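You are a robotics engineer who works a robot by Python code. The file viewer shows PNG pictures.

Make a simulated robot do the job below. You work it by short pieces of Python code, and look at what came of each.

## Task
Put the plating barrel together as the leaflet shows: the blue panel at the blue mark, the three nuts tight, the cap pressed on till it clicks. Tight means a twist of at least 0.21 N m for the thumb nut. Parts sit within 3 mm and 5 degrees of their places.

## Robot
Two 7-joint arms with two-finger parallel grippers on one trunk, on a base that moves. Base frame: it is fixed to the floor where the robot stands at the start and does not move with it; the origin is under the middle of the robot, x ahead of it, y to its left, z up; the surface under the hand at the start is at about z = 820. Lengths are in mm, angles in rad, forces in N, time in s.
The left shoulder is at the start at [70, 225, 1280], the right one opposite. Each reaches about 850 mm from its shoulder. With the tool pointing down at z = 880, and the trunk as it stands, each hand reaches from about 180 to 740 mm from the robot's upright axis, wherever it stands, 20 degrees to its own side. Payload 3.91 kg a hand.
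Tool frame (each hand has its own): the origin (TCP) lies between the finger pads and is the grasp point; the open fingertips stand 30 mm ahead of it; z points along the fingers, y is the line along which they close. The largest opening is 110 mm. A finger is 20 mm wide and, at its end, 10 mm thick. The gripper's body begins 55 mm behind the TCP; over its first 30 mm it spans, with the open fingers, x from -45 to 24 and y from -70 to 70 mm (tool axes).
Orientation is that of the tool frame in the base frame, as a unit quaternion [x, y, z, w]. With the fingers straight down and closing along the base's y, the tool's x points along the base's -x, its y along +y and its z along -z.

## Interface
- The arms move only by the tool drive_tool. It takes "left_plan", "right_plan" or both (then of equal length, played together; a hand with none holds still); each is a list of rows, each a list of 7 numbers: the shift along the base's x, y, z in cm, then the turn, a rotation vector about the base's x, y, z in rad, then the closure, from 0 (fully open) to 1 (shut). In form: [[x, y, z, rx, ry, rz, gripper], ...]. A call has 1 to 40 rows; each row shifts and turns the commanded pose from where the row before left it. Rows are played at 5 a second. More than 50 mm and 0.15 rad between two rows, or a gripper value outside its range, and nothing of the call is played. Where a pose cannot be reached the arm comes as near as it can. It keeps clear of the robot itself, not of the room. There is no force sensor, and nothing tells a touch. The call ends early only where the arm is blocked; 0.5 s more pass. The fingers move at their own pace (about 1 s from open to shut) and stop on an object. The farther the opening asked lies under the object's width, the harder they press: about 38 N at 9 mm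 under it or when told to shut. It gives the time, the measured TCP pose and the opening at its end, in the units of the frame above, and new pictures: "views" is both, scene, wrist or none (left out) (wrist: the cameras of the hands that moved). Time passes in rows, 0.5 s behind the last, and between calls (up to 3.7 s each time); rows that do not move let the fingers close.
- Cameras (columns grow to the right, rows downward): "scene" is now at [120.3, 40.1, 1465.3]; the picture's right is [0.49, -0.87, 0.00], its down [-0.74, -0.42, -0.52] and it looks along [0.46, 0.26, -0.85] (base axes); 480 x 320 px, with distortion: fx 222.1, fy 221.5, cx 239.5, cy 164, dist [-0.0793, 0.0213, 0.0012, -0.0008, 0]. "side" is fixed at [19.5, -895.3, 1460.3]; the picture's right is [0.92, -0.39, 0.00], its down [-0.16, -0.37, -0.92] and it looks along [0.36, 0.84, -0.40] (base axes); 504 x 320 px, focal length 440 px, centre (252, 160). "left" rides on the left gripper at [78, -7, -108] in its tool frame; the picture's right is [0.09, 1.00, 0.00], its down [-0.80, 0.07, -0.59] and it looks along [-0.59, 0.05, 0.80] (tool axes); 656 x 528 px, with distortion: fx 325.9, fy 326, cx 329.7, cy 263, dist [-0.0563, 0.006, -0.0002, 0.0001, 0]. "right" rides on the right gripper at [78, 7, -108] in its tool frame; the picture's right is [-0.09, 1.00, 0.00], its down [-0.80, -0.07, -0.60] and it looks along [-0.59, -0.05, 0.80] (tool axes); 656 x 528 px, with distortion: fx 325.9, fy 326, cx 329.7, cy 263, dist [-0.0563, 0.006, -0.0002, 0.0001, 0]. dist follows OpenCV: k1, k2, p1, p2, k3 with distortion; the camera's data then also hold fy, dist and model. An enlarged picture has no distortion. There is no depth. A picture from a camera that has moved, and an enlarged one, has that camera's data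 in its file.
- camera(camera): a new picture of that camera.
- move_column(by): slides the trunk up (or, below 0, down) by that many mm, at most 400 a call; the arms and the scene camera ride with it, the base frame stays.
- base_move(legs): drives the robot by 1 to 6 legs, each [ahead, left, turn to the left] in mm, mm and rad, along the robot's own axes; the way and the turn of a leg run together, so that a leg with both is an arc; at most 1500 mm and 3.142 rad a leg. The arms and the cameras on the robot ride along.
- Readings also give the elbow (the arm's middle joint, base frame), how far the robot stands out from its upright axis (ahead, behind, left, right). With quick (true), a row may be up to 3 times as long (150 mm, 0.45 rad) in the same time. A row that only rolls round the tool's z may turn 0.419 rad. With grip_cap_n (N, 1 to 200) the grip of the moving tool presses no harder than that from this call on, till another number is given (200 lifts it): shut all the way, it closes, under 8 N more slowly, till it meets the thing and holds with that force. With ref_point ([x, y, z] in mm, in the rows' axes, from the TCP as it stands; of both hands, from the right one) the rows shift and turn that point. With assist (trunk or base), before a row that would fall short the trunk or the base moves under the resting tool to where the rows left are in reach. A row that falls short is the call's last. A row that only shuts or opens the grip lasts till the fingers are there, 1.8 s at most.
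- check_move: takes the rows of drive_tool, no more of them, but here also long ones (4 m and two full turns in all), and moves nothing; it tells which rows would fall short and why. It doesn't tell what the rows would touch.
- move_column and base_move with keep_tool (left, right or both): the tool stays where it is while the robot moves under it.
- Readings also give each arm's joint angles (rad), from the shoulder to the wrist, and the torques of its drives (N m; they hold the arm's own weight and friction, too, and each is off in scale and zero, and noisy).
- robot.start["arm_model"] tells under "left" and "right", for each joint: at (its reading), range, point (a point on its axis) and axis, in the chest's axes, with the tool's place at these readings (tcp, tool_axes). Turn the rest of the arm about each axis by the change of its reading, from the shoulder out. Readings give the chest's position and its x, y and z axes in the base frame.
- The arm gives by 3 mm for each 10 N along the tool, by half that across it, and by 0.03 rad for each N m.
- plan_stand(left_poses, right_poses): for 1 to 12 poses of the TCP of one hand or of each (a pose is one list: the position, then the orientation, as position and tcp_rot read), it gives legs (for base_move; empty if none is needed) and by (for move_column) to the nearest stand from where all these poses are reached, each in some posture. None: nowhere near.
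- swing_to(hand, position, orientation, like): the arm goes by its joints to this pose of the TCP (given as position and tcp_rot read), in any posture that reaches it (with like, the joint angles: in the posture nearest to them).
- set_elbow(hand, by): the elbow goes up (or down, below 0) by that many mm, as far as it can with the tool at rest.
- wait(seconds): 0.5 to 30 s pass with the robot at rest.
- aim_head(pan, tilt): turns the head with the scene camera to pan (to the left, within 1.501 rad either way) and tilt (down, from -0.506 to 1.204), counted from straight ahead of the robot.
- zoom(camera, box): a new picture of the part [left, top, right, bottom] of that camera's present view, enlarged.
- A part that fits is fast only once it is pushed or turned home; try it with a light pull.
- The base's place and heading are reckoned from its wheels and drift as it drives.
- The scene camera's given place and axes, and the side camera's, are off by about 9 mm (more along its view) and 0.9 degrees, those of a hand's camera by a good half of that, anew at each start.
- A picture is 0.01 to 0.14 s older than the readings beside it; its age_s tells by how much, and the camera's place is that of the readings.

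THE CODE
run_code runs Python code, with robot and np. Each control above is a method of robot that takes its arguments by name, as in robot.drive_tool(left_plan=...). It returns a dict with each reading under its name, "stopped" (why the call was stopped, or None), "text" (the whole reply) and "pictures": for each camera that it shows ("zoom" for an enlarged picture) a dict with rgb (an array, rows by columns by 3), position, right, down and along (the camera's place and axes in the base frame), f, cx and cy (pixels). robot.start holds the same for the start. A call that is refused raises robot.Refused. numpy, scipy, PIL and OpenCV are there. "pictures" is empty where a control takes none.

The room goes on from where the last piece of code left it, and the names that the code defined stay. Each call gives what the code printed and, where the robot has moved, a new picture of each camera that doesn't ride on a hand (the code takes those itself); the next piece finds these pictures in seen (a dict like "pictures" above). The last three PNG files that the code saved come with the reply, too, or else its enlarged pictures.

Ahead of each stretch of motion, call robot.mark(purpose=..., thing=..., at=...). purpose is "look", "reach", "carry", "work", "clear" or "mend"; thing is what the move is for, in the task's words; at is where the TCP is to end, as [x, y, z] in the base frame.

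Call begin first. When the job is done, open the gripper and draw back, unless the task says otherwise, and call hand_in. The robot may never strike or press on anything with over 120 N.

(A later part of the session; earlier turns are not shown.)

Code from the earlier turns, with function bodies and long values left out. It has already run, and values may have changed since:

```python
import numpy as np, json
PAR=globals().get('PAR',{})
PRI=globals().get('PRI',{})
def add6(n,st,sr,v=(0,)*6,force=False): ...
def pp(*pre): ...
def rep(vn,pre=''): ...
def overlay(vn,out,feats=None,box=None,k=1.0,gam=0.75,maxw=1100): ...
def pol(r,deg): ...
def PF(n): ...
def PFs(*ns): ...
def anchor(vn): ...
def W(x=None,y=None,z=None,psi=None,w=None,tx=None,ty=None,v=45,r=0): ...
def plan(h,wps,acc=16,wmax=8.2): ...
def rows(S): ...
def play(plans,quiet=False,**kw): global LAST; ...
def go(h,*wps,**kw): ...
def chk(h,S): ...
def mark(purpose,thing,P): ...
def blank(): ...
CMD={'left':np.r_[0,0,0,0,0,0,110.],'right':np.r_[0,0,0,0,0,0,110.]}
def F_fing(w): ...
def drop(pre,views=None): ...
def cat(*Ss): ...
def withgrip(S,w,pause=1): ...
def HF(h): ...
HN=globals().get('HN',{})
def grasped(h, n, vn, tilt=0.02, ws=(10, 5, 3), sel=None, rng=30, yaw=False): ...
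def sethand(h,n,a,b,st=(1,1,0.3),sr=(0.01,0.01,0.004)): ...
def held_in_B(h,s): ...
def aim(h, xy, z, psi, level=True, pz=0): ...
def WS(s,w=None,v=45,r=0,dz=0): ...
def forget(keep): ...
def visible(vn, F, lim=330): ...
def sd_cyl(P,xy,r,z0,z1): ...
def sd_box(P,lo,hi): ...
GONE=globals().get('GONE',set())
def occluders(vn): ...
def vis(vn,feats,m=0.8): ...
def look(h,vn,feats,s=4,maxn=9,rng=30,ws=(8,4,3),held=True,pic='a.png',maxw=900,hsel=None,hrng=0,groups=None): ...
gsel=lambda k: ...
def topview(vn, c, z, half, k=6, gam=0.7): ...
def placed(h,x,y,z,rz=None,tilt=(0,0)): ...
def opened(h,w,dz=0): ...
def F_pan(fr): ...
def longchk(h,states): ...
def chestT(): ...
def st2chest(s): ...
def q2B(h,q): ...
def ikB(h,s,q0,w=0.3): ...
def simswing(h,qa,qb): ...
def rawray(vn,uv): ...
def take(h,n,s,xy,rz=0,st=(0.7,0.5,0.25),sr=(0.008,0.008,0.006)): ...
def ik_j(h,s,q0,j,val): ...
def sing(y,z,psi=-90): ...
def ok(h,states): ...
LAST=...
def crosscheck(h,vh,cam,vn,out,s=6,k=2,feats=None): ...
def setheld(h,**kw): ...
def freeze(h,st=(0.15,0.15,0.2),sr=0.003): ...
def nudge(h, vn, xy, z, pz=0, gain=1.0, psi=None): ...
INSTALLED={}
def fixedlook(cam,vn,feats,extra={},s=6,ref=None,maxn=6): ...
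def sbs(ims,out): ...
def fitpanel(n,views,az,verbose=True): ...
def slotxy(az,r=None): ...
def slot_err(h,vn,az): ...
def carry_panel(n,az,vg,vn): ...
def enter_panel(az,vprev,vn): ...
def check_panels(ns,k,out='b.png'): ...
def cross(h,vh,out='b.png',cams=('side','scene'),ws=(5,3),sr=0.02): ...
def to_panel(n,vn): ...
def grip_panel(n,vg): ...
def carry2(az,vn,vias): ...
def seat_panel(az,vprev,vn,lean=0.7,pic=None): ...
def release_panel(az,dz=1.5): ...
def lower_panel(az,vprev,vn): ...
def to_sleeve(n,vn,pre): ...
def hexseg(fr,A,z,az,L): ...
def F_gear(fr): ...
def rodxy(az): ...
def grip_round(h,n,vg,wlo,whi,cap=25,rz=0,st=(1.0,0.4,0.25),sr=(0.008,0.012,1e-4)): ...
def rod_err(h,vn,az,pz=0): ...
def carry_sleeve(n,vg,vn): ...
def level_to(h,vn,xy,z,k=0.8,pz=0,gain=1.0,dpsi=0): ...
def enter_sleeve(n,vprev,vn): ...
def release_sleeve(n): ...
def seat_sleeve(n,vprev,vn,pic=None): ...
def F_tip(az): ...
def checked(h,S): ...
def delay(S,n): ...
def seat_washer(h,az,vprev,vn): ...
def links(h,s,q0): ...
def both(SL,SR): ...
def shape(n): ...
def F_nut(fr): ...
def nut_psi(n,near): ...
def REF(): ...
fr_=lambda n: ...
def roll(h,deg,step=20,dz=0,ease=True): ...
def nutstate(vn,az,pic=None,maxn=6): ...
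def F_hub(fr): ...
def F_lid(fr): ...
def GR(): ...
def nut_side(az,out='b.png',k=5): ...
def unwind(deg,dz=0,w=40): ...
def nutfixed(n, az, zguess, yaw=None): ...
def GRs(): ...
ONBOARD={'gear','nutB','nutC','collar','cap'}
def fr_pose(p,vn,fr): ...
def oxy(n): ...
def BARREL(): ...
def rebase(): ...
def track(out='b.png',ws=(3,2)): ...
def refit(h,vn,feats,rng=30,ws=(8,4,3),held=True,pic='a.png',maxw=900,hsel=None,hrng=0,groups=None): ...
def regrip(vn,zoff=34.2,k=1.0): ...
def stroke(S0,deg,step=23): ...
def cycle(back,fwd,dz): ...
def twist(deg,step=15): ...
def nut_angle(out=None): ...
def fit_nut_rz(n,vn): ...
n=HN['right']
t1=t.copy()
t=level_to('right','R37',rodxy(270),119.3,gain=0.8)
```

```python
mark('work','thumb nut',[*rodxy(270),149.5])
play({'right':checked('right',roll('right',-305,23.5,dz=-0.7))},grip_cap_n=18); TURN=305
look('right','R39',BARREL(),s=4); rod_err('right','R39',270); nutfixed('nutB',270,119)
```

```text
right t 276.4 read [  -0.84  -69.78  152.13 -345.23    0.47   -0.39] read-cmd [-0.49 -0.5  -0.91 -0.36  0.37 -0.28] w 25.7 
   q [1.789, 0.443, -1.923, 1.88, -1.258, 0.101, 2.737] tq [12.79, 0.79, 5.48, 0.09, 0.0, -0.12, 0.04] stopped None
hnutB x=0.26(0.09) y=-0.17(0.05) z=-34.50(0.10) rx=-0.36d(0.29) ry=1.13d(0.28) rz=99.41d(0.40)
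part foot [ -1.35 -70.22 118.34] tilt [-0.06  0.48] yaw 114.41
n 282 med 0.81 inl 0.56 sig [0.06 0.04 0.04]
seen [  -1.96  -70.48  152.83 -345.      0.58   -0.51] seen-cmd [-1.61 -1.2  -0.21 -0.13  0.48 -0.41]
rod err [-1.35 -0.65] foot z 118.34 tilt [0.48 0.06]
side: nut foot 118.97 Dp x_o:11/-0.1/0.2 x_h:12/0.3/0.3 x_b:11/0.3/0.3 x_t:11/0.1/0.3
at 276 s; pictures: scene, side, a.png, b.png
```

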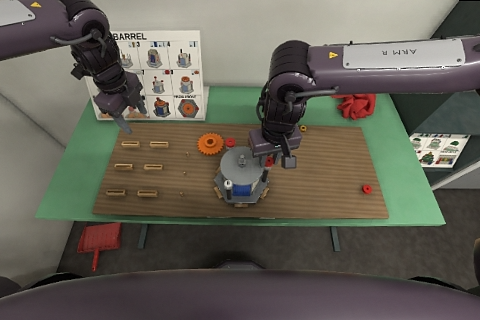

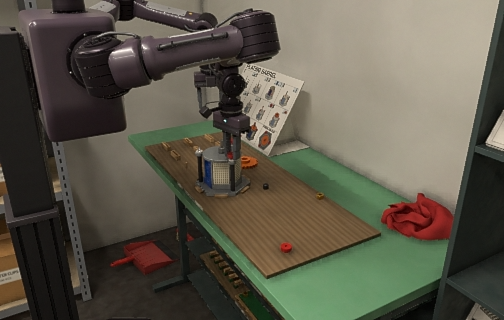

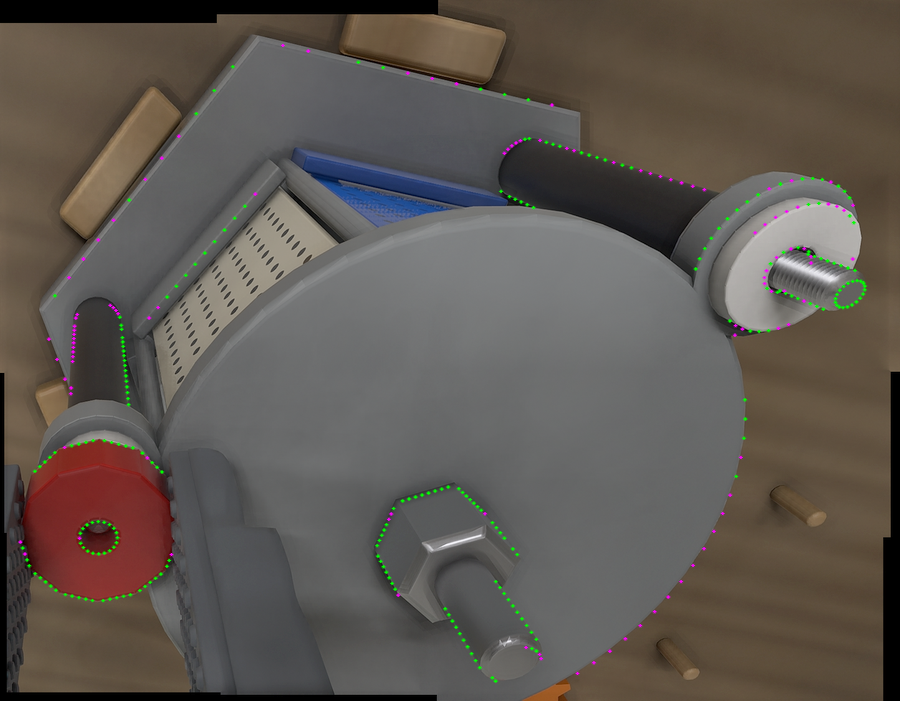

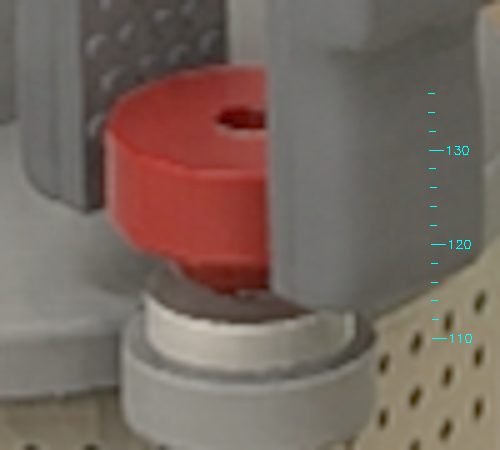

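```python
cycle(312,312,-0.5); TURN+=312
cycle(312,312,-0.87); TURN+=312
look('right','R40',BARREL(),s=4); rod_err('right','R40',270); nutfixed('nutB',270,117.2)
```

```text
34 rows
right t 285.7 read [   0.44  -69.13  149.73 -344.87    0.34   -0.16] read-cmd [ 0.79  0.15 -2.81  0.    0.24 -0.06] w 25.7 
   q [1.751, 0.452, -1.885, 1.871, -1.29, 0.079, 2.716] tq [17.41, 0.56, 8.1, -0.25, -0.59, 0.05, -0.01] stopped None
34 rows
right t 295.2 read [   0.29  -68.71  149.93 -344.87    0.35   -0.28] read-cmd [ 0.64  0.57 -1.74  0.    0.25 -0.18] w 25.7 
   q [1.784, 0.443, -1.925, 1.878, -1.255, 0.098, 2.728] tq [15.53, 1.11, 6.63, -0.1, -0.03, -0.07, -0.08] stopped None
hnutB x=0.00(0.09) y=-0.11(0.06) z=-34.06(0.11) rx=-0.12d(0.30) ry=0.94d(0.30) rz=99.48d(0.43)
part foot [ -0.25 -69.7  116.74] tilt [0.08 0.46] yaw 115.04
n 322 med 0.72 inl 0.61 sig [0.03 0.03 0.04]
seen [  -0.53  -69.86  150.79 -344.44    0.45   -0.42] seen-cmd [-0.18 -0.58 -0.88  0.44  0.35 -0.32]
rod err [-0.25 -0.13] foot z 116.74 tilt [ 0.46 -0.08]
side: nut foot 117.18 Dp x_o:13/0.0/0.2 x_h:13/0.4/0.4 x_b:11/0.3/0.4 x_t:11/0.1/0.5
at 295 s; pictures: scene, side, a.png, b.png
```

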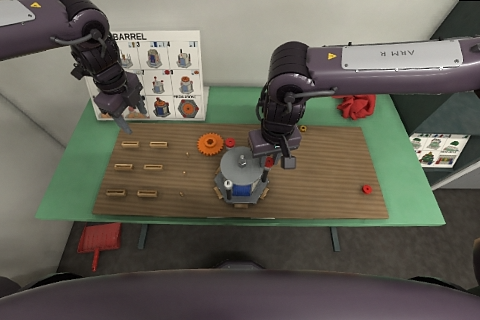

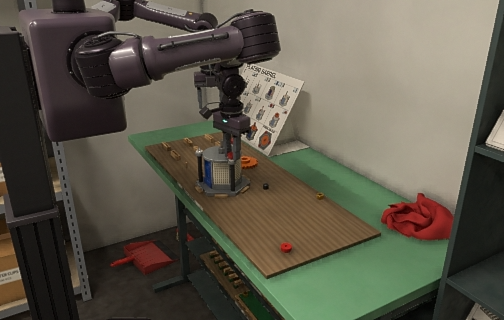

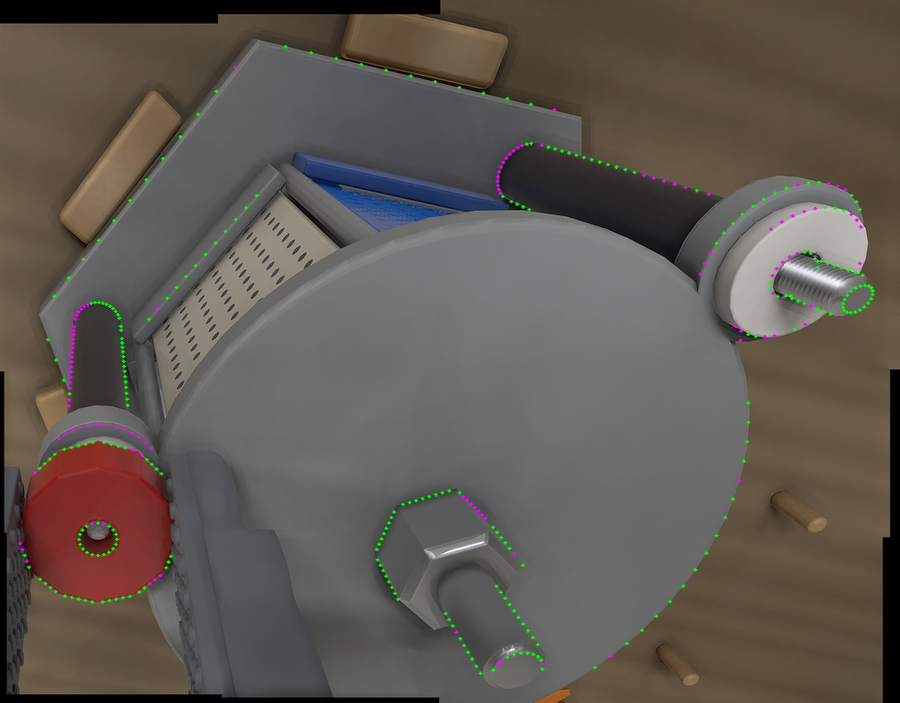

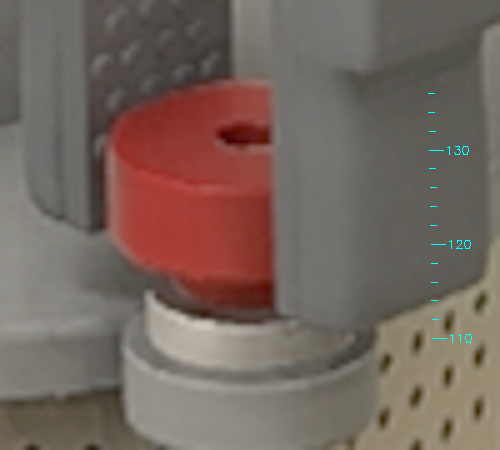

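```python
def cycle(back,fwd,dz,dz2=None,cap=18):
    if dz2 is None: dz2=-fwd/360
    c=CMD['right'].copy(); S0=opened('right',38,dz=dz); CMD['right']=S0[-1].copy(); S1=withgrip(roll('right',back,23.5),0,pause=0); CMD['right']=S1[-1].copy(); S2=roll('right',-fwd,23.5,dz=dz2); CMD['right']=c
    S=cat(S0,S1,S2); print(len(S)-1,'rows'); play({'right':checked('right',S)},grip_cap_n=cap)
cycle(312,312,-0.4); TURN+=312; print(TURN,CMD['right'])
look('right','R41',BARREL(),s=4,pic=None); rod_err('right','R41',270); nutfixed('nutB',270,116.3)
```

```text
34 rows
right t 304.9 read [   0.12  -69.29  150.33 -344.87    0.24   -0.29] read-cmd [ 0.47 -0.01 -0.07  0.    0.14 -0.18] w 25.7 
   q [1.765, 0.445, -1.911, 1.873, -1.269, 0.084, 2.723] tq [13.81, 0.2, 6.12, -0.09, -0.33, 0.01, 0.0] stopped None
1241 [  -0.35  -69.28  150.41 -344.88    0.1    -0.1     0.  ]
hnutB x=0.71(0.11) y=-0.05(0.07) z=-33.89(0.13) rx=-0.12d(0.34) ry=-0.18d(0.36) rz=100.06d(0.57)
part foot [ -1.47 -70.15 115.24] tilt [ 0.3  -0.62] yaw 115.35
n 268 med 0.75 inl 0.6 sig [0.06 0.04 0.04]
seen [  -2.42  -70.51  149.12 -344.7     0.36   -0.42] seen-cmd [-2.07 -1.23 -1.29  0.18  0.26 -0.31]
rod err [-1.47 -0.58] foot z 115.24 tilt [-0.62 -0.3 ]
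side: nut foot 116.27 Dp x_o:13/0.3/0.4 x_h:11/0.2/0.2 x_b:11/0.3/0.6 x_t:11/0.5/0.7
at 305 s; pictures: scene, side, z.png, b.png
```

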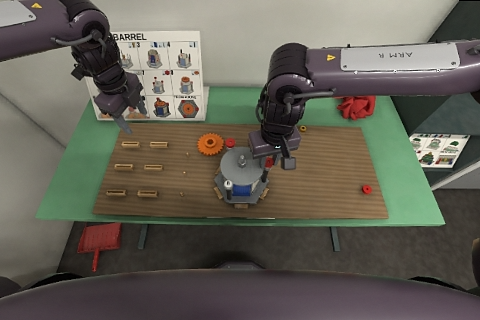

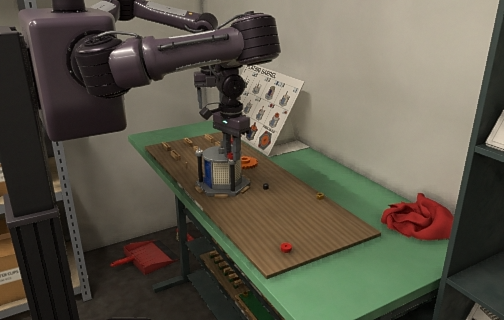

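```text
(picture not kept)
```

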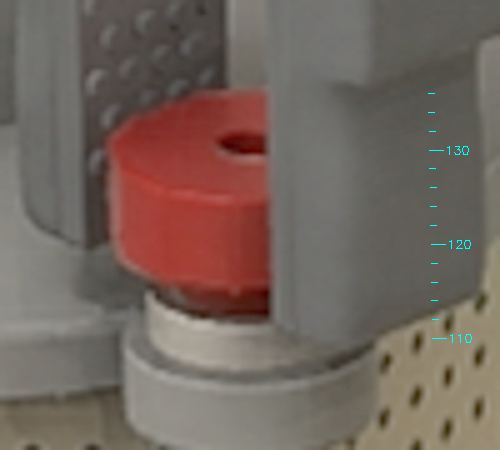

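```python
cycle(312,160,0.0,cap=200); TURN+=160; print(TURN,CMD['right'],LAST['right_grip_width'])
```

```text
27 rows
right t 311.7 read [   0.03  -69.18  149.23 -193.09   -0.14    0.64] read-cmd [ 0.38  0.1  -0.73 -0.21 -0.1   0.5 ] w 24.7 
   q [1.789, 0.426, -1.941, 1.857, -1.251, 0.12, 0.072] tq [14.06, 1.39, 6.15, -0.34, -0.26, -0.29, 0.04] stopped None
1401 [  -0.35  -69.28  149.96 -192.88   -0.04    0.14    0.  ] 24.7
at 312 s; pictures: scene, side
```

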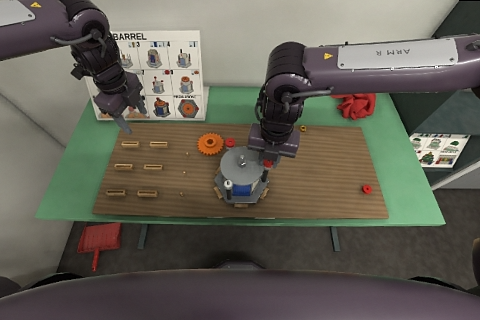

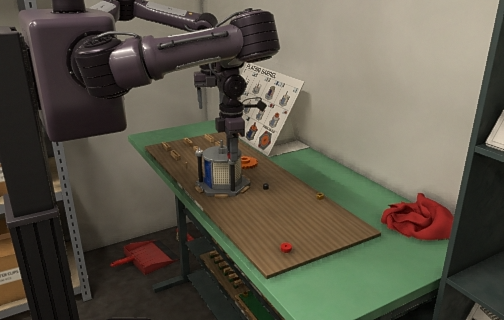

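```python
def tighten(goal=0.37,maxdeg=150):
    global TURN
    done=0
    while done<maxdeg:
        tq=LAST['right_joint torques'][6]
        if tq>=goal: break
        d=35 if tq<0.09 else float(np.clip((goal+0.03-tq)/0.0085,6,30))
        if LAST['right_joint angles'][6]+np.radians(d)>2.76: print('j7 limit'); break
        twist(d,12); done+=d; TURN+=d; print('total',TURN)
tighten()
```

```text
psi cmd -227.9 read -227.4 j7 0.67 tq [14.78, 1.02, 6.82, -0.34, -0.13, -0.21, 0.22] w 25.0
total 1436
psi cmd -249.1 read -248.0 j7 1.033 tq [15.33, 1.92, 7.21, -1.05, -0.17, -0.52, 0.36] w 25.0
total 1457.1764705882354
psi cmd -255.1 read -254.1 j7 1.131 tq [14.54, 1.03, 6.06, -0.91, -0.17, -0.61, 0.43] w 25.0
total 1463.1764705882354
at 315 s; pictures: scene, side
```

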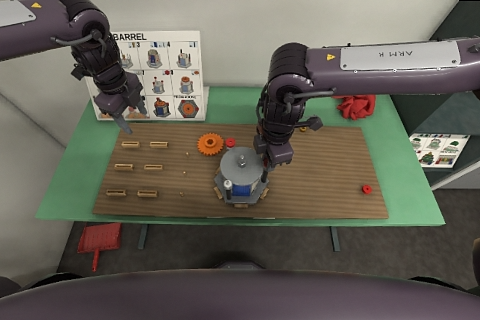

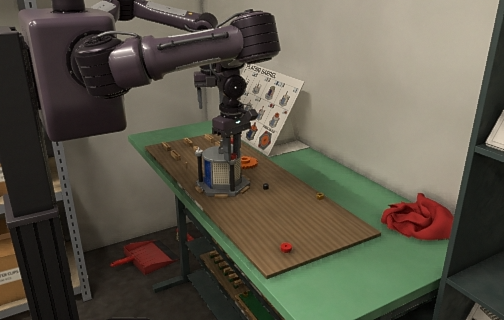

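```python
nutfixed('nutB',270,115.7)
h='right'
S0=opened(h,44)
c=CMD[h].copy(); CMD[h]=S0[-1].copy()
S1=plan(h,[W(z=180,v=30,r=15),W(-10,-210,160,-200,v=48,r=60),W(*oxy('nutC'),56,-130,46,0,0,v=45)])
CMD[h]=c
S=cat(S0,S1); print(len(S)); print(np.round(S,1))
print(robot.check_move(right_plan=rows(S))['text'][:400])
for ps in (-110,-100):
    CMD[h]=S0[-1].copy()
    S1_=plan(h,[W(z=180,v=30,r=15),W(-10,-210,160,-200,v=48,r=60),W(*oxy('nutC'),56,ps,46,0,0,v=45)]); CMD[h]=c
    print(ps,robot.check_move(right_plan=rows(cat(S0,S1_)))['text'][:200])
```

```text
side: nut foot 115.82 Dp x_o:8/1.0/1.0 x_h:14/0.6/0.6 x_b:12/0.0/0.1 x_t:12/0.4/0.5
21
[[  -0.4  -69.3  150.  -255.1    0.1    0.1    0. ]
 [  -0.4  -69.3  150.  -255.1    0.1    0.1   44. ]
 [  -0.4  -69.3  158.4 -255.1    0.1    0.1   44. ]
 [  -0.6  -72.6  178.4 -253.8    0.1    0.1   44. ]
 [  -1.6  -87.6  177.4 -247.9    0.1    0.1   44. ]
 [  -3.  -108.   174.5 -239.9    0.1    0.1   44. ]
 [  -4.4 -129.   171.5 -231.7    0.1    0.1   44. ]
 [  -5.9 -149.9  168.5 -223.5    0.1    0.1   44. ]
 [  -7.3 -170.8  165.6 -215.3    0.1    0.1   44. ]
 [  -8.8 -191.8  162.4 -207.1    0.1    0.1   44. ]
 [ -10.3 -212.9  156.3 -199.     0.1    0.1   44.1]
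 [ -12.  -234.4  146.3 -190.8    0.1    0.1   44.3]
 [ -13.8 -256.   134.1 -182.6    0.1    0.1   44.5]
 [ -15.6 -277.6  122.  -174.4    0.1    0.1   44.7]
 [ -17.4 -299.2  109.8 -166.2    0.1    0.1   45. ]
 [ -19.1 -320.8   97.6 -158.     0.     0.    45.2]
 [ -20.9 -342.4   85.5 -149.8    0.     0.    45.4]
 [ -22.7 -363.9   73.4 -141.7    0.     0.    45.7]
 [ -24.1 -380.8   63.8 -135.2    0.     0.    45.9]
 [ -25.  -391.1   58.  -131.4    0.     0.    46. ]
 [ -25.3 -394.7   56.  -130.     0.     0.    46. ]]
every row is in reach
-110 every row is in reach
-100 every row is in reach
at 315 s; pictures: scene, side, b.png
```

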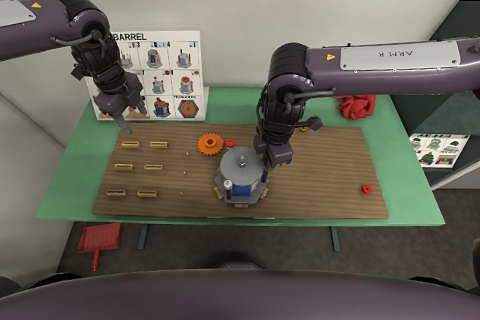

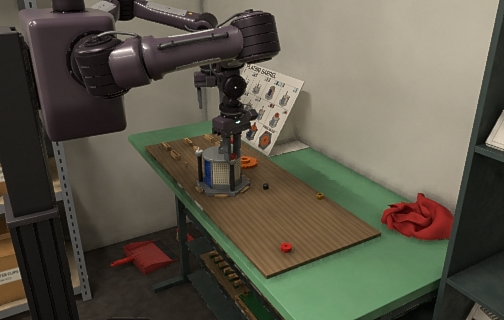

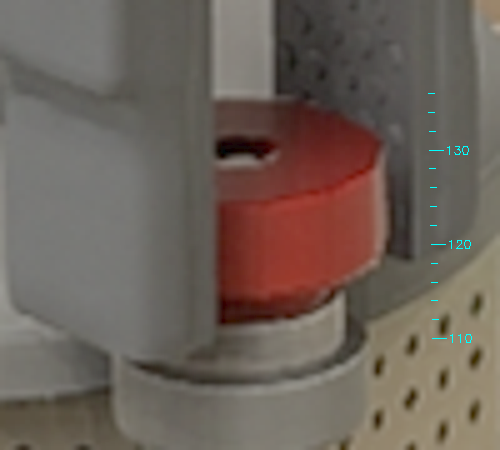

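```python
CMD[h]=S0[-1].copy()
S1=plan(h,[W(z=180,v=30,r=15),W(-10,-210,160,-200,v=48,r=60),W(*oxy('nutC'),56,-120,46,0,0,v=45)]); CMD[h]=c
mark('reach','thumb nut',[*oxy('nutC'),56])
play({h:checked(h,cat(S0,S1))})
placed('right',*rodxy(270),115.7,rz=0.0); GONE.add('nutB'); INSTALLED['nutB']=270
drop('nutC_'); n='nutC'
x,y=PAR['o'+n+'.x'],PAR['o'+n+'.y']; add6('o'+n,(0.15,0.15,0.01),(1e-4,1e-4,1.0),(x,y,0,0,0,0),force=True)
look('right','R42',PFs('nutC'),s=4,pic=None)
fit_nut_rz('nutC','R42'); overlay('R42','a.png',maxw=900)
```

```text
right t 320.5 read [ -25.19 -394.36   53.94 -119.81   -0.27    0.29] read-cmd [ 0.07  0.33 -2.06  0.19 -0.27  0.29] w 45.3 
   q [1.712, 1.285, -2.176, 1.803, -1.107, -0.07, -2.129] tq [9.61, -1.47, 6.11, 1.01, -0.08, 0.06, 0.03] stopped None
n 79 med 0.96 inl 0.52 sig [0.09 0.11 0.15]
seen [ -24.3  -395.04   54.02 -119.78   -0.34    0.23] seen-cmd [ 0.95 -0.35 -1.98  0.22 -0.34  0.23]
-15 -> -18.01 62.9 75
-10 -> -17.88 64.4 80
-5 -> -4.31 31.3 73
0 -> 0.66 31.8 77
5 -> 12.01 57.9 70
10 -> 12.01 57.9 70
rz -17.87911143833563 seen [ -24.43 -395.39   53.25 -119.78   -0.33    0.19]
at 321 s; pictures: scene, side, z.png, a.png
```

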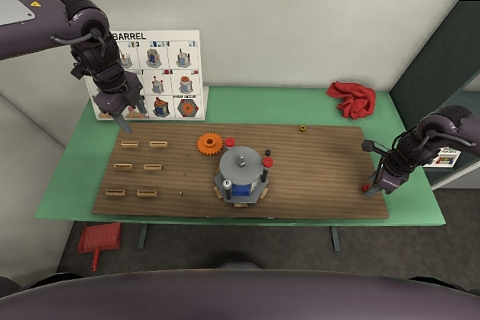

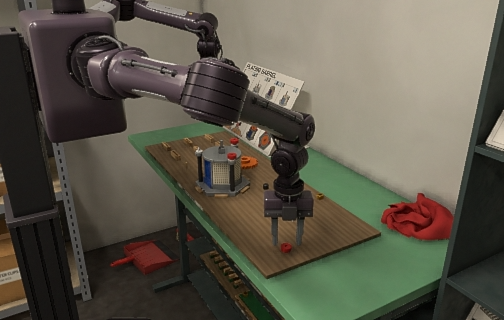

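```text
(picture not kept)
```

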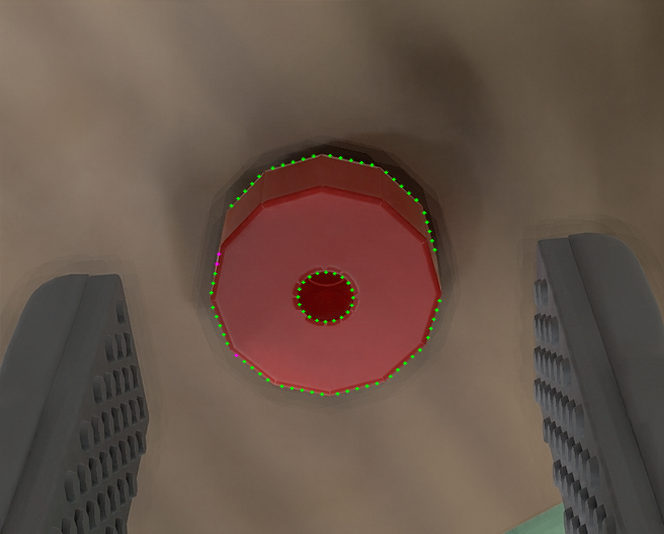

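```python
anchor('R42')
go('right',W(*oxy('nutC'),34.8,None,38,0,0,v=14))
look('right','R43',PFs('nutC'),s=4); print(oxy('nutC'))
```

```text
seen [ -24.43 -395.39   53.25 -119.78   -0.33    0.19] seen-cmd [ 0.82 -0.7  -2.75  0.22 -0.33  0.19] seen-read [ 0.76 -1.03 -0.7   0.03 -0.06 -0.11]
right t 321.6 read [ -25.65 -393.91   35.84 -119.81   -0.27   -0.22] read-cmd [-0.4   0.78  1.04 -0.03 -0.27 -0.22] w 38.1 
   q [1.663, 1.265, -2.187, 1.78, -1.044, -0.084, -2.135] tq [9.59, -1.1, 6.11, 0.83, 0.01, 0.2, 0.0] stopped None
n 70 med 0.27 inl 0.91 sig [0.05 0.07 0.1 ]
seen [ -25.81 -393.72   34.92 -119.77   -0.23   -0.21] seen-cmd [-0.56  0.97  0.12  0.01 -0.23 -0.21]
[ -25.25 -394.69]
at 322 s; pictures: scene, side, a.png
```

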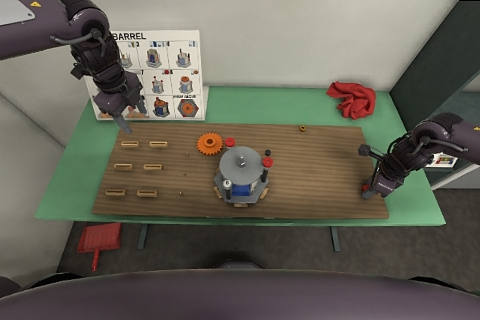

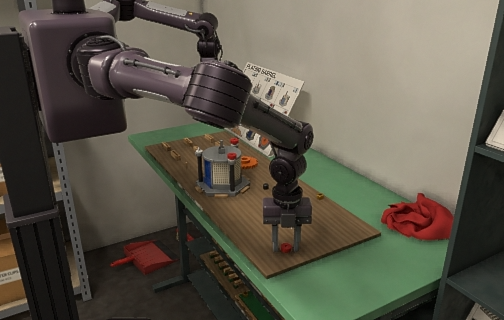

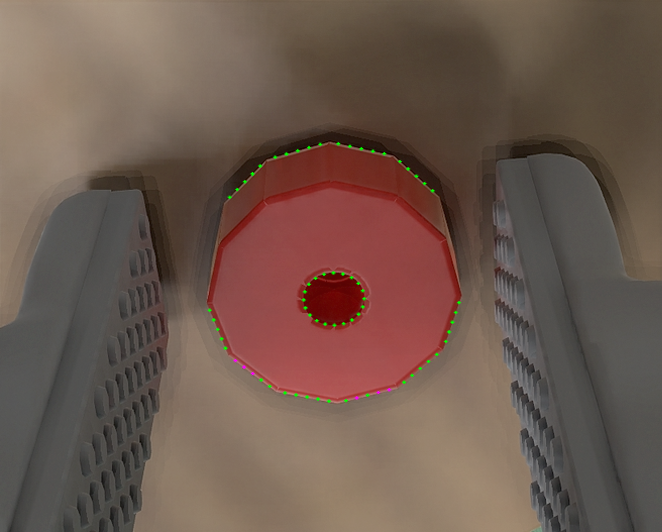

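```python
grip_round('right','nutC','R43',24,28,cap=18,rz=PAR['onutC.rz'],sr=(0.008,0.012,0.2))
ONBOARD.discard('nutC')
def carryC(ps):
    tgt=aim('right',rodxy(150),135.0,ps)
    return tgt,plan('right',[W(z=70,v=30,r=30),W(-58,-150,180,-120+(ps+120)*0.6,v=48,r=50),W(tgt[0],tgt[1]-2,tgt[2]+7,ps,v=35,r=6),WS(tgt,v=10)])
for ps in (-40,-25,-10,5):
    tgt,S=carryC(ps)
    c=CMD['right'].copy(); CMD['right']=S[-1].copy(); S2=roll('right',-310,23.5); CMD['right']=c
    print(ps,len(S),robot.check_move(right_plan=rows(cat(S,S2)))['text'][:300])
```

```text
seen [ -25.81 -393.72   34.92 -119.77   -0.23   -0.21] seen-cmd [-0.56  0.97  0.12  0.01 -0.23 -0.21] seen-read [-0.16  0.19 -0.93  0.04  0.05  0.01]
w 25.3
hnutC x=0.51(0.00) y=-0.18(0.00) z=-34.92(0.00) rx=-0.29d(0.00) ry=0.09d(0.00) rz=101.89d(0.00)
-40 17 every row is in reach
-25 18 every row is in reach
-10 19 every row is in reach
5 21 every row is in reach
at 323 s; pictures: scene, side
```

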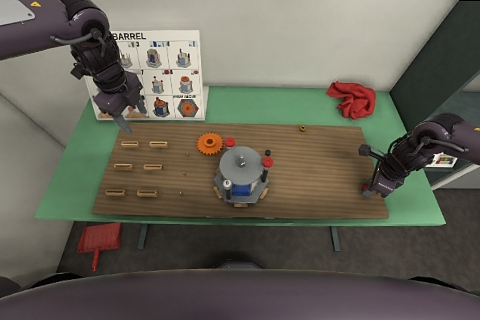

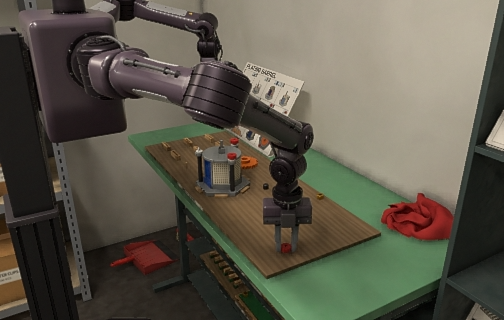

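```python
tgt,S=carryC(-20); print(np.round(S,1))
mark('carry','thumb nut',tgt[:3])
play({'right':checked('right',S)})
look('right','R44',BARREL(),s=4,maxw=1200); rod_err('right','R44',150)
```

```text
[[ -25.8 -393.7   34.9 -119.8   -0.2   -0.2    0. ]
 [ -25.8 -393.7   43.  -119.8   -0.2   -0.2    0. ]
 [ -26.4 -389.3   64.7 -118.7   -0.2   -0.2    0. ]
 [ -29.  -369.6   80.9 -113.9   -0.2   -0.2    0. ]
 [ -33.  -339.5   94.5 -106.5   -0.2   -0.2    0. ]
 [ -37.3 -307.   109.2  -98.5   -0.2   -0.2    0. ]
 [ -41.6 -274.4  123.9  -90.5   -0.2   -0.2    0. ]
 [ -45.9 -241.8  138.6  -82.5   -0.2   -0.2    0. ]
 [ -50.2 -209.2  153.3  -74.5   -0.2   -0.2    0. ]
 [ -54.5 -176.6  168.   -66.5   -0.2   -0.2    0. ]
 [ -57.6 -143.   177.7  -58.6   -0.2   -0.2    0. ]
 [ -58.6 -108.1  179.3  -50.8   -0.2   -0.2    0. ]
 [ -59.2  -74.   178.7  -43.4   -0.2   -0.2    0. ]
 [ -59.7  -39.9  178.1  -35.9   -0.2   -0.2    0. ]
 [ -60.2   -7.1  177.6  -28.8   -0.2   -0.2    0. ]
 [ -60.5   17.1  177.2  -23.5   -0.2   -0.2    0. ]
 [ -60.8   31.7  176.2  -20.3   -0.2   -0.2    0. ]
 [ -60.8   35.   169.9  -20.     0.2   -0.2    0. ]]
right t 327.6 read [-59.35  35.08 170.74 -20.1    0.43  -0.07] read-cmd [ 1.43  0.1   0.82 -0.1   0.18  0.12] w 25.3 
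   q [1.883, 0.113, -1.909, 1.885, -1.183, 0.199, -2.601] tq [13.06, 1.48, 6.25, -0.72, 0.03, 0.02, 0.0] stopped None
hnutC x=0.70(0.09) y=-0.16(0.06) z=-34.98(0.11) rx=-0.28d(0.30) ry=-0.02d(0.29) rz=97.39d(0.47)
part foot [-60.83  32.66 135.9 ] tilt [0.27 0.09] yaw 77.61
n 152 med 0.63 inl 0.68 sig [0.07 0.05 0.09]
seen [-61.43  32.72 170.88 -19.77   0.54   0.01] seen-cmd [-0.65 -2.26  0.97  0.23  0.3   0.2 ]
rod err [-0.58 -2.12] foot z 135.90 tilt [ 0.09 -0.27]
at 328 s; pictures: scene, side, a.png
```

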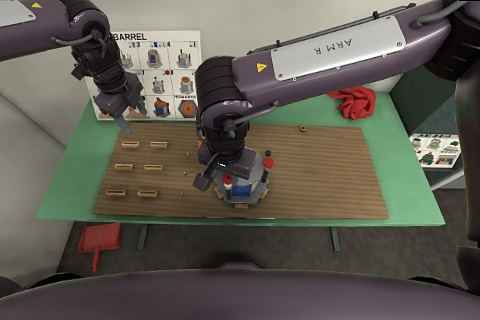

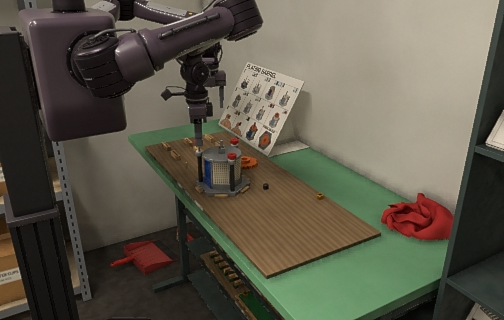

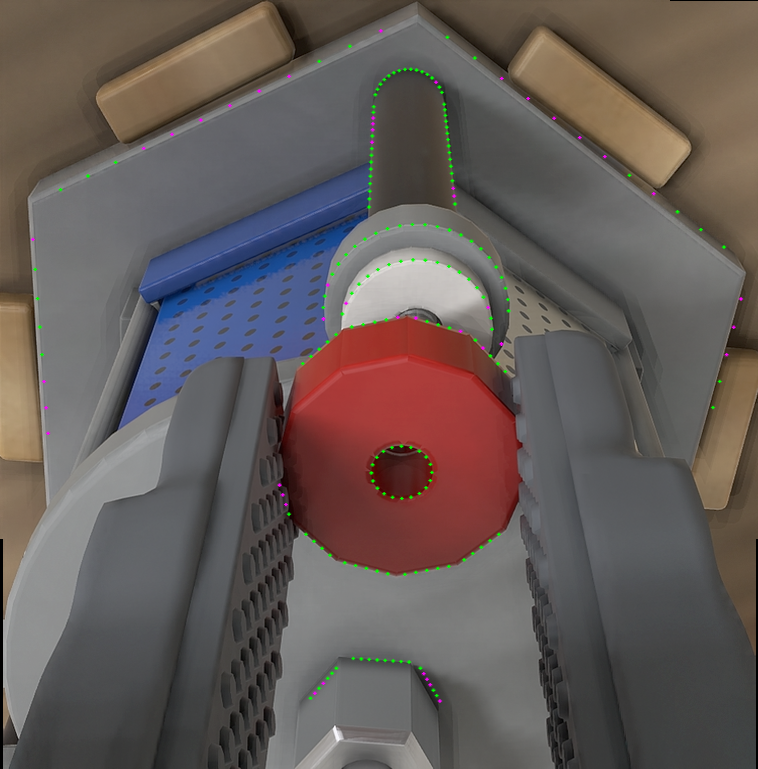

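```python
t=level_to('right','R44',rodxy(150),130.8); print(t)
go('right',WS(t,v=4))
look('right','R45',BARREL(),s=4,maxw=1200); rod_err('right','R45',150)
```

```text
[-60.89  34.98 165.78 -19.77   0.33  -0.06]
right t 328.4 read [-59.69  37.43 166.04 -19.99  -0.24   0.09] read-cmd [ 1.21  2.46  0.26 -0.22 -0.57  0.15] w 25.3 
   q [1.874, 0.094, -1.916, 1.868, -1.183, 0.195, -2.599] tq [13.58, 2.19, 6.15, -0.21, -0.1, 0.04, 0.01] stopped None
hnutC x=0.65(0.09) y=-0.15(0.06) z=-34.97(0.11) rx=-0.38d(0.30) ry=0.20d(0.30) rz=97.14d(0.44)
part foot [-61.24  34.81 130.34] tilt [-0.24  0.4 ] yaw 77.43
n 148 med 0.56 inl 0.59 sig [0.06 0.05 0.09]
seen [-61.75  35.13 165.31 -19.72   0.06   0.09] seen-cmd [-0.86  0.15 -0.47  0.06 -0.27  0.15]
rod err [-0.99  0.02] foot z 130.34 tilt [0.4  0.24]
at 328 s; pictures: scene, side, a.png
```

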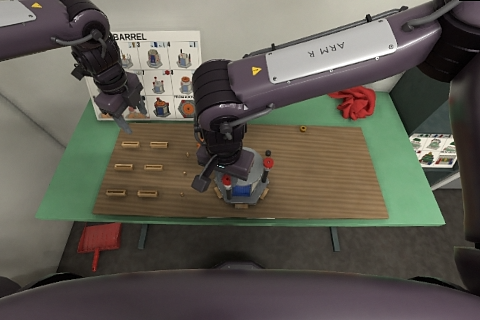

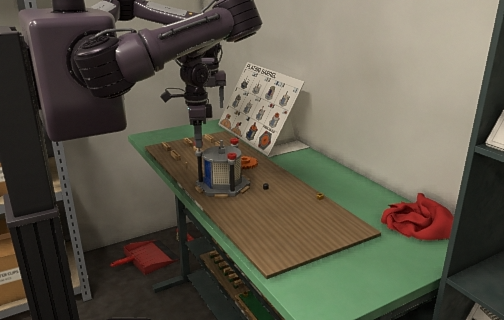

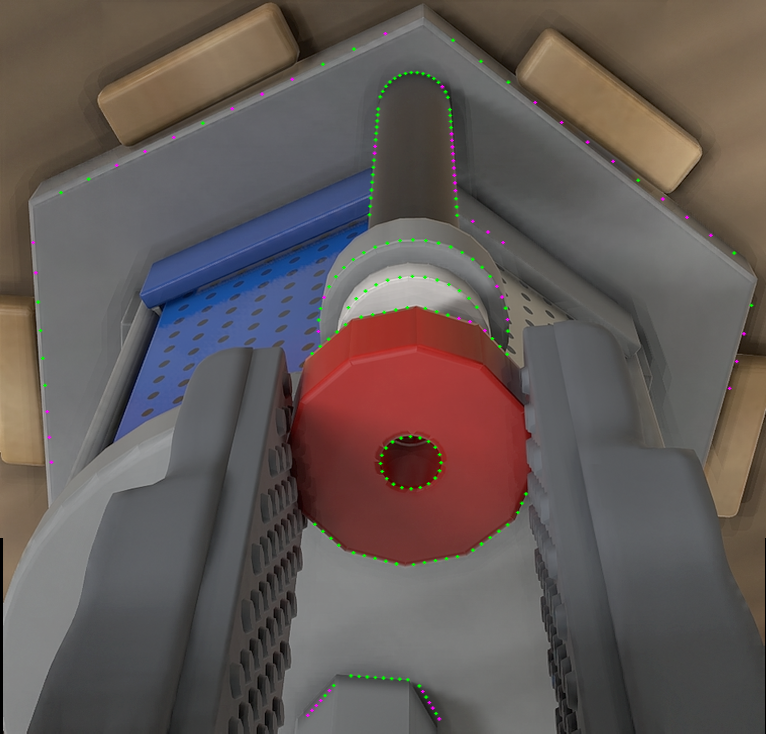

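```python
nutfixed('nutC',150,130.5); pp('x'); print(rodxy(150))
```

```text
side: nut foot 130.67 Dp x_o:15/0.4/0.6 x_b:7/0.6/0.8 x_t:7/-0.2/0.2
x x=-60.69(0.15) y=34.98(0.24) z=130.67(0.14) rx=-0.05d(0.17) ry=-0.06d(0.16) rz=0.00d(0.01)
[-60.25  34.79]
at 328 s; pictures: b.png
```

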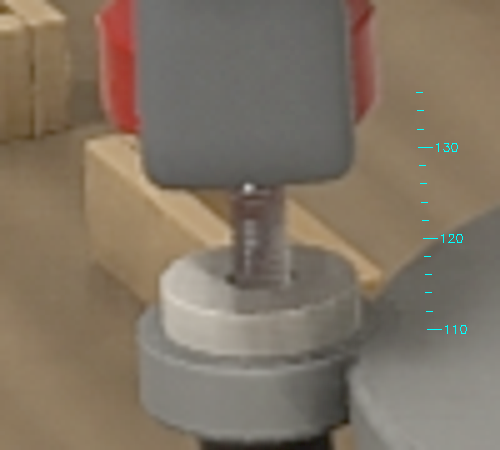

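```python
t=level_to('right','R45',rodxy(150),119.5,gain=1.15,k=0.5); print(t)
t1=t.copy(); t1[2]=CMD['right'][2]-0.8
go('right',WS(t1,v=2,r=0.3),WS(t,v=4))
look('right','R46',BARREL(),s=4,maxw=1200); rod_err('right','R46',150); nutfixed('nutC',150,120)
```

```text
[-60.73  35.03 154.47 -19.72   0.18  -0.11]
right t 329.3 read [-59.11  37.26 154.24 -20.1    0.26  -0.26] read-cmd [ 1.62  2.23 -0.23 -0.39  0.09 -0.15] w 25.3 
   q [1.855, 0.094, -1.936, 1.864, -1.166, 0.168, -2.604] tq [12.43, 1.52, 5.47, -0.76, 0.05, -0.27, -0.04] stopped None
hnutC x=0.61(0.09) y=-0.18(0.06) z=-35.04(0.11) rx=-0.54d(0.30) ry=0.50d(0.30) rz=97.13d(0.43)
part foot [-59.83  34.6  121.17] tilt [0.08 0.35] yaw 77.35
n 127 med 0.58 inl 0.61 sig [0.07 0.06 0.08]
seen [-60.52  34.72 156.21 -19.79   0.41  -0.29] seen-cmd [ 0.22 -0.32  1.73 -0.07  0.24 -0.18]
rod err [ 0.42 -0.19] foot z 121.17 tilt [ 0.35 -0.08]
side: nut foot 119.91 Dp x_o:13/-0.0/0.6 x_b:3/1.0/1.2 x_t:4/-0.4/0.4
at 329 s; pictures: scene, side, a.png, b.png
```

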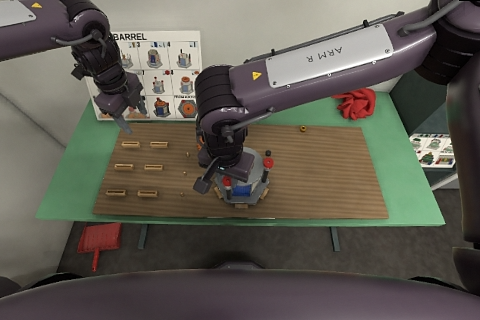

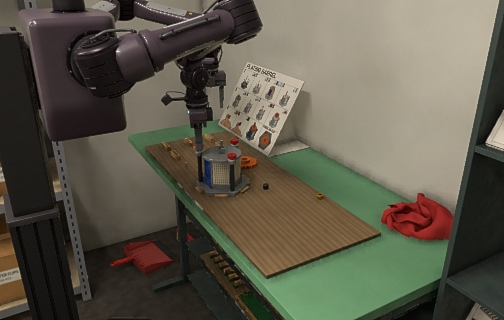

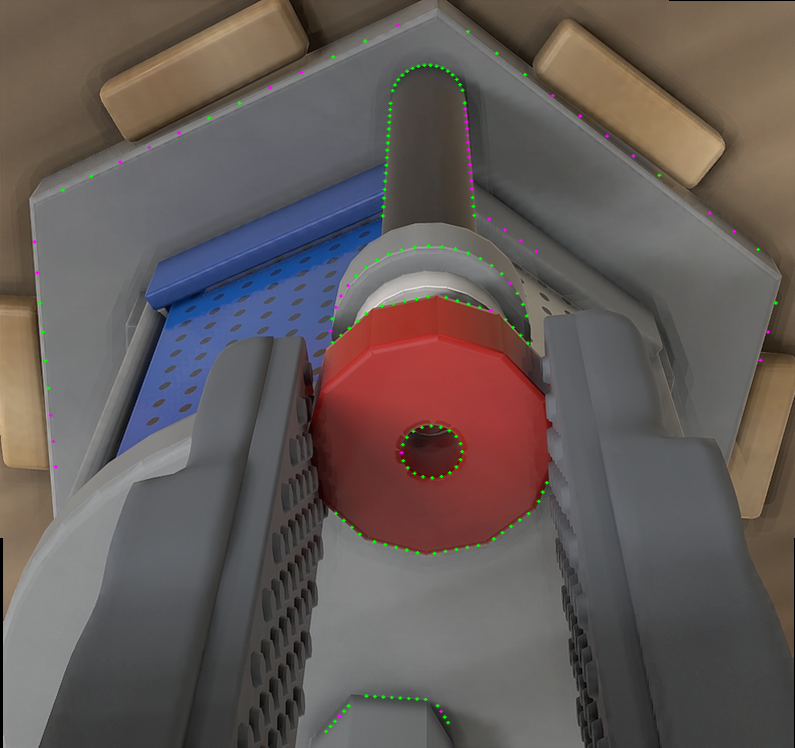

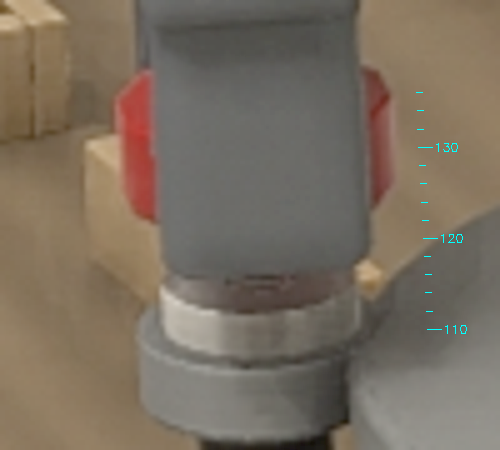

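```python
mark('work','thumb nut',[*rodxy(150),150])
S=roll('right',-307,23.5,dz=-0.85)
e=0.6; ax=CMD['right'][:2]+e*np.array(pol(1,CMD['right'][3])); print('axis in cmd frame',ax)
for s in S: s[:2]=ax-e*np.array(pol(1,s[3]))
play({'right':checked('right',S)},grip_cap_n=18); TURN=307
look('right','R47',BARREL(),s=4); rod_err('right','R47',150); nutfixed('nutC',150,119)
```

```text
axis in cmd frame [-60.17  34.83]
right t 332.9 read [ -59.03   36.25  153.34 -327.29    0.4    -0.22] read-cmd [ 1.64  1.74 -0.28 -0.57  0.2  -0.29] w 25.3 
   q [1.758, 0.124, -1.848, 1.845, -1.271, 0.103, 2.714] tq [12.3, 1.63, 5.81, -0.12, 0.02, -0.14, 0.05] stopped None
hnutC x=0.59(0.10) y=-0.06(0.06) z=-35.26(0.11) rx=-0.07d(0.30) ry=0.96d(0.29) rz=97.50d(0.43)
part foot [-56.41  36.55 118.75] tilt [-0.26  0.66] yaw 130.17
n 188 med 0.92 inl 0.53 sig [0.06 0.04 0.05]
seen [ -57.01   36.09  154.01 -327.33    0.32   -0.11] seen-cmd [ 3.66  1.59  0.39 -0.61  0.12 -0.18]
rod err [3.84 1.77] foot z 118.75 tilt [0.66 0.26]
side: nut foot 119.72 Dp x_o:13/0.4/0.4 x_h:16/0.5/0.5 x_b:13/0.3/0.4 x_t:13/0.4/0.6
at 333 s; pictures: scene, side, a.png, b.png
```

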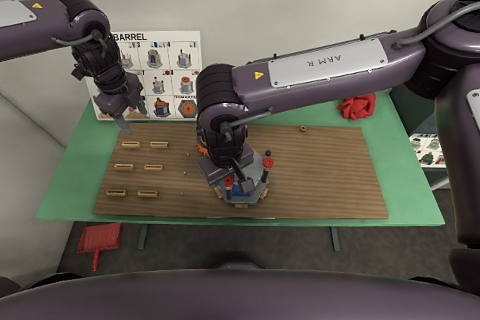

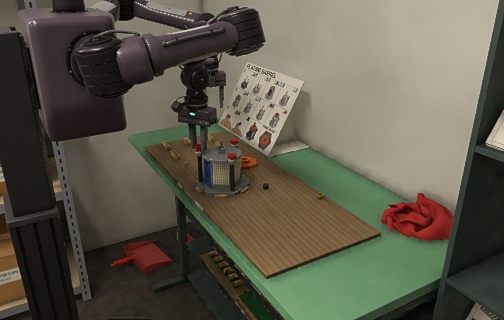

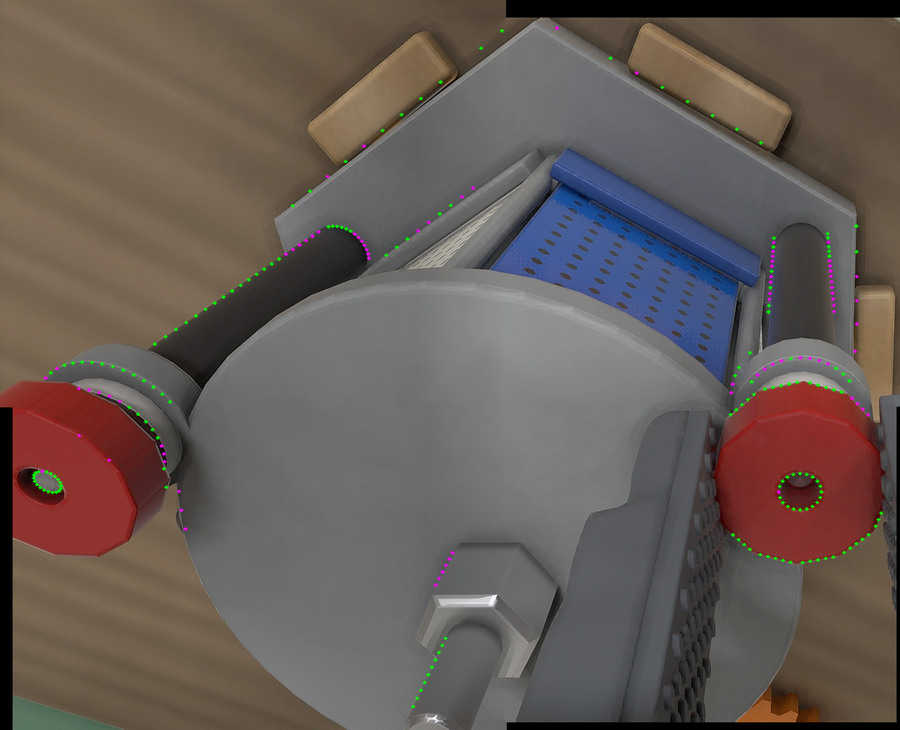

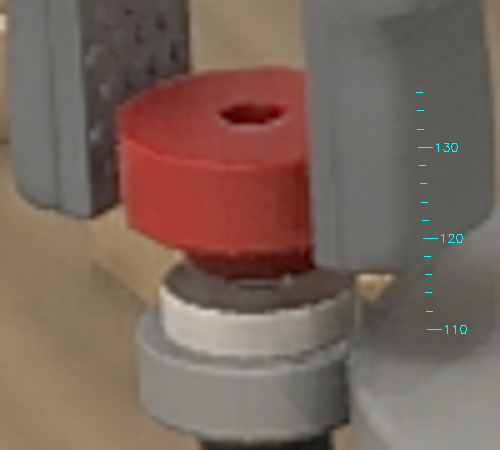

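```python
drop('',['R47'])
def cycle(back,fwd,dz,dz2=None,cap=18,xy=None):
    if dz2 is None: dz2=-fwd/360
    c=CMD['right'].copy(); S0=opened('right',38,dz=dz); CMD['right']=S0[-1].copy(); S1=roll('right',back,23.5)
    if xy is not None:
        u=np.clip(np.linspace(0,3,len(S1)),0,1)[:,None]; S1[:,:2]=S1[:,:2]*(1-u)+u*np.array(xy)
    S1=withgrip(S1,0,pause=0); CMD['right']=S1[-1].copy(); S2=roll('right',-fwd,23.5,dz=dz2); CMD['right']=c
    S=cat(S0,S1,S2); print(len(S)-1,'rows'); play({'right':checked('right',S)},grip_cap_n=cap)
cycle(310,310,0.0,xy=ax); TURN+=310; nutfixed('nutC',150,119); print(CMD['right'])
```

```text
34 rows
right t 342.0 read [ -58.68   36.61  152.04 -327.18    0.26   -0.13] read-cmd [ 1.49  1.78 -0.72 -0.46  0.06 -0.21] w 25.4 
   q [1.775, 0.117, -1.868, 1.845, -1.25, 0.113, 2.719] tq [12.84, 1.38, 6.18, -0.19, -0.12, -0.04, -0.02] stopped None
side: nut foot 118.83 Dp x_o:15/0.5/0.5 x_h:16/0.4/0.4 x_b:14/0.3/0.3 x_t:14/0.5/0.7
[ -60.17   34.83  152.76 -326.72    0.2     0.07    0.  ]
at 342 s; pictures: scene, side, b.png
```

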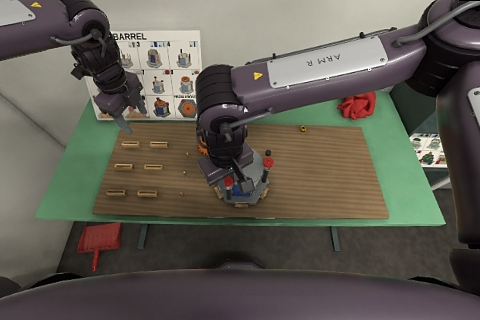

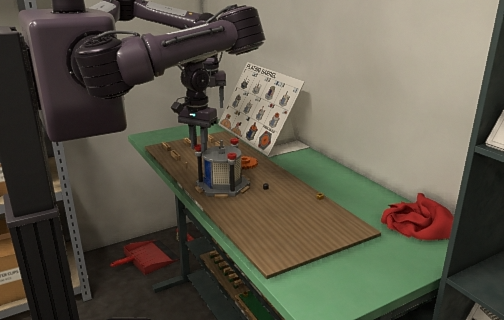

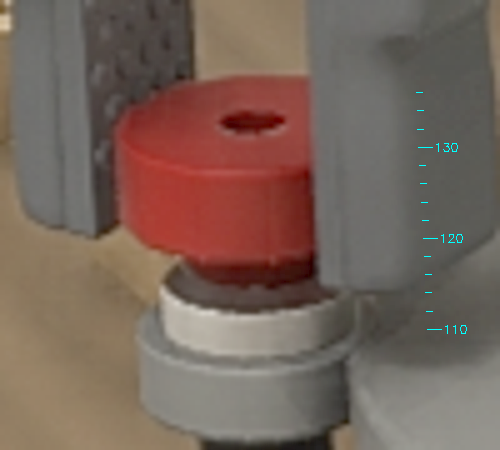

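```python
for i in range(2):
    cycle(310,310,0.0); TURN+=310
nutfixed('nutC',150,117); print(TURN,CMD['right'])
```

```text
34 rows
right t 351.2 read [ -59.41   36.39  151.14 -327.14    0.32    0.12] read-cmd [ 0.75  1.56 -0.76 -0.43  0.12  0.04] w 25.4 
   q [1.775, 0.119, -1.873, 1.845, -1.243, 0.117, 2.716] tq [12.79, 1.64, 6.33, -0.13, -0.08, 0.01, 0.01] stopped None
34 rows
right t 360.8 read [ -58.98   36.64  148.54 -327.14    0.48   -0.08] read-cmd [ 1.18  1.81 -2.5  -0.43  0.28 -0.15] w 25.4 
   q [1.752, 0.126, -1.852, 1.843, -1.265, 0.098, 2.709] tq [13.53, 1.21, 6.11, -0.41, -0.29, 0.02, 0.02] stopped None
side: nut foot 117.05 Dp x_o:15/0.5/0.6 x_h:16/0.4/0.4 x_b:13/0.7/0.7 x_t:14/-0.2/0.9
1237 [ -60.17   34.83  151.04 -326.72    0.2     0.07    0.  ]
at 361 s; pictures: scene, side, b.png
```

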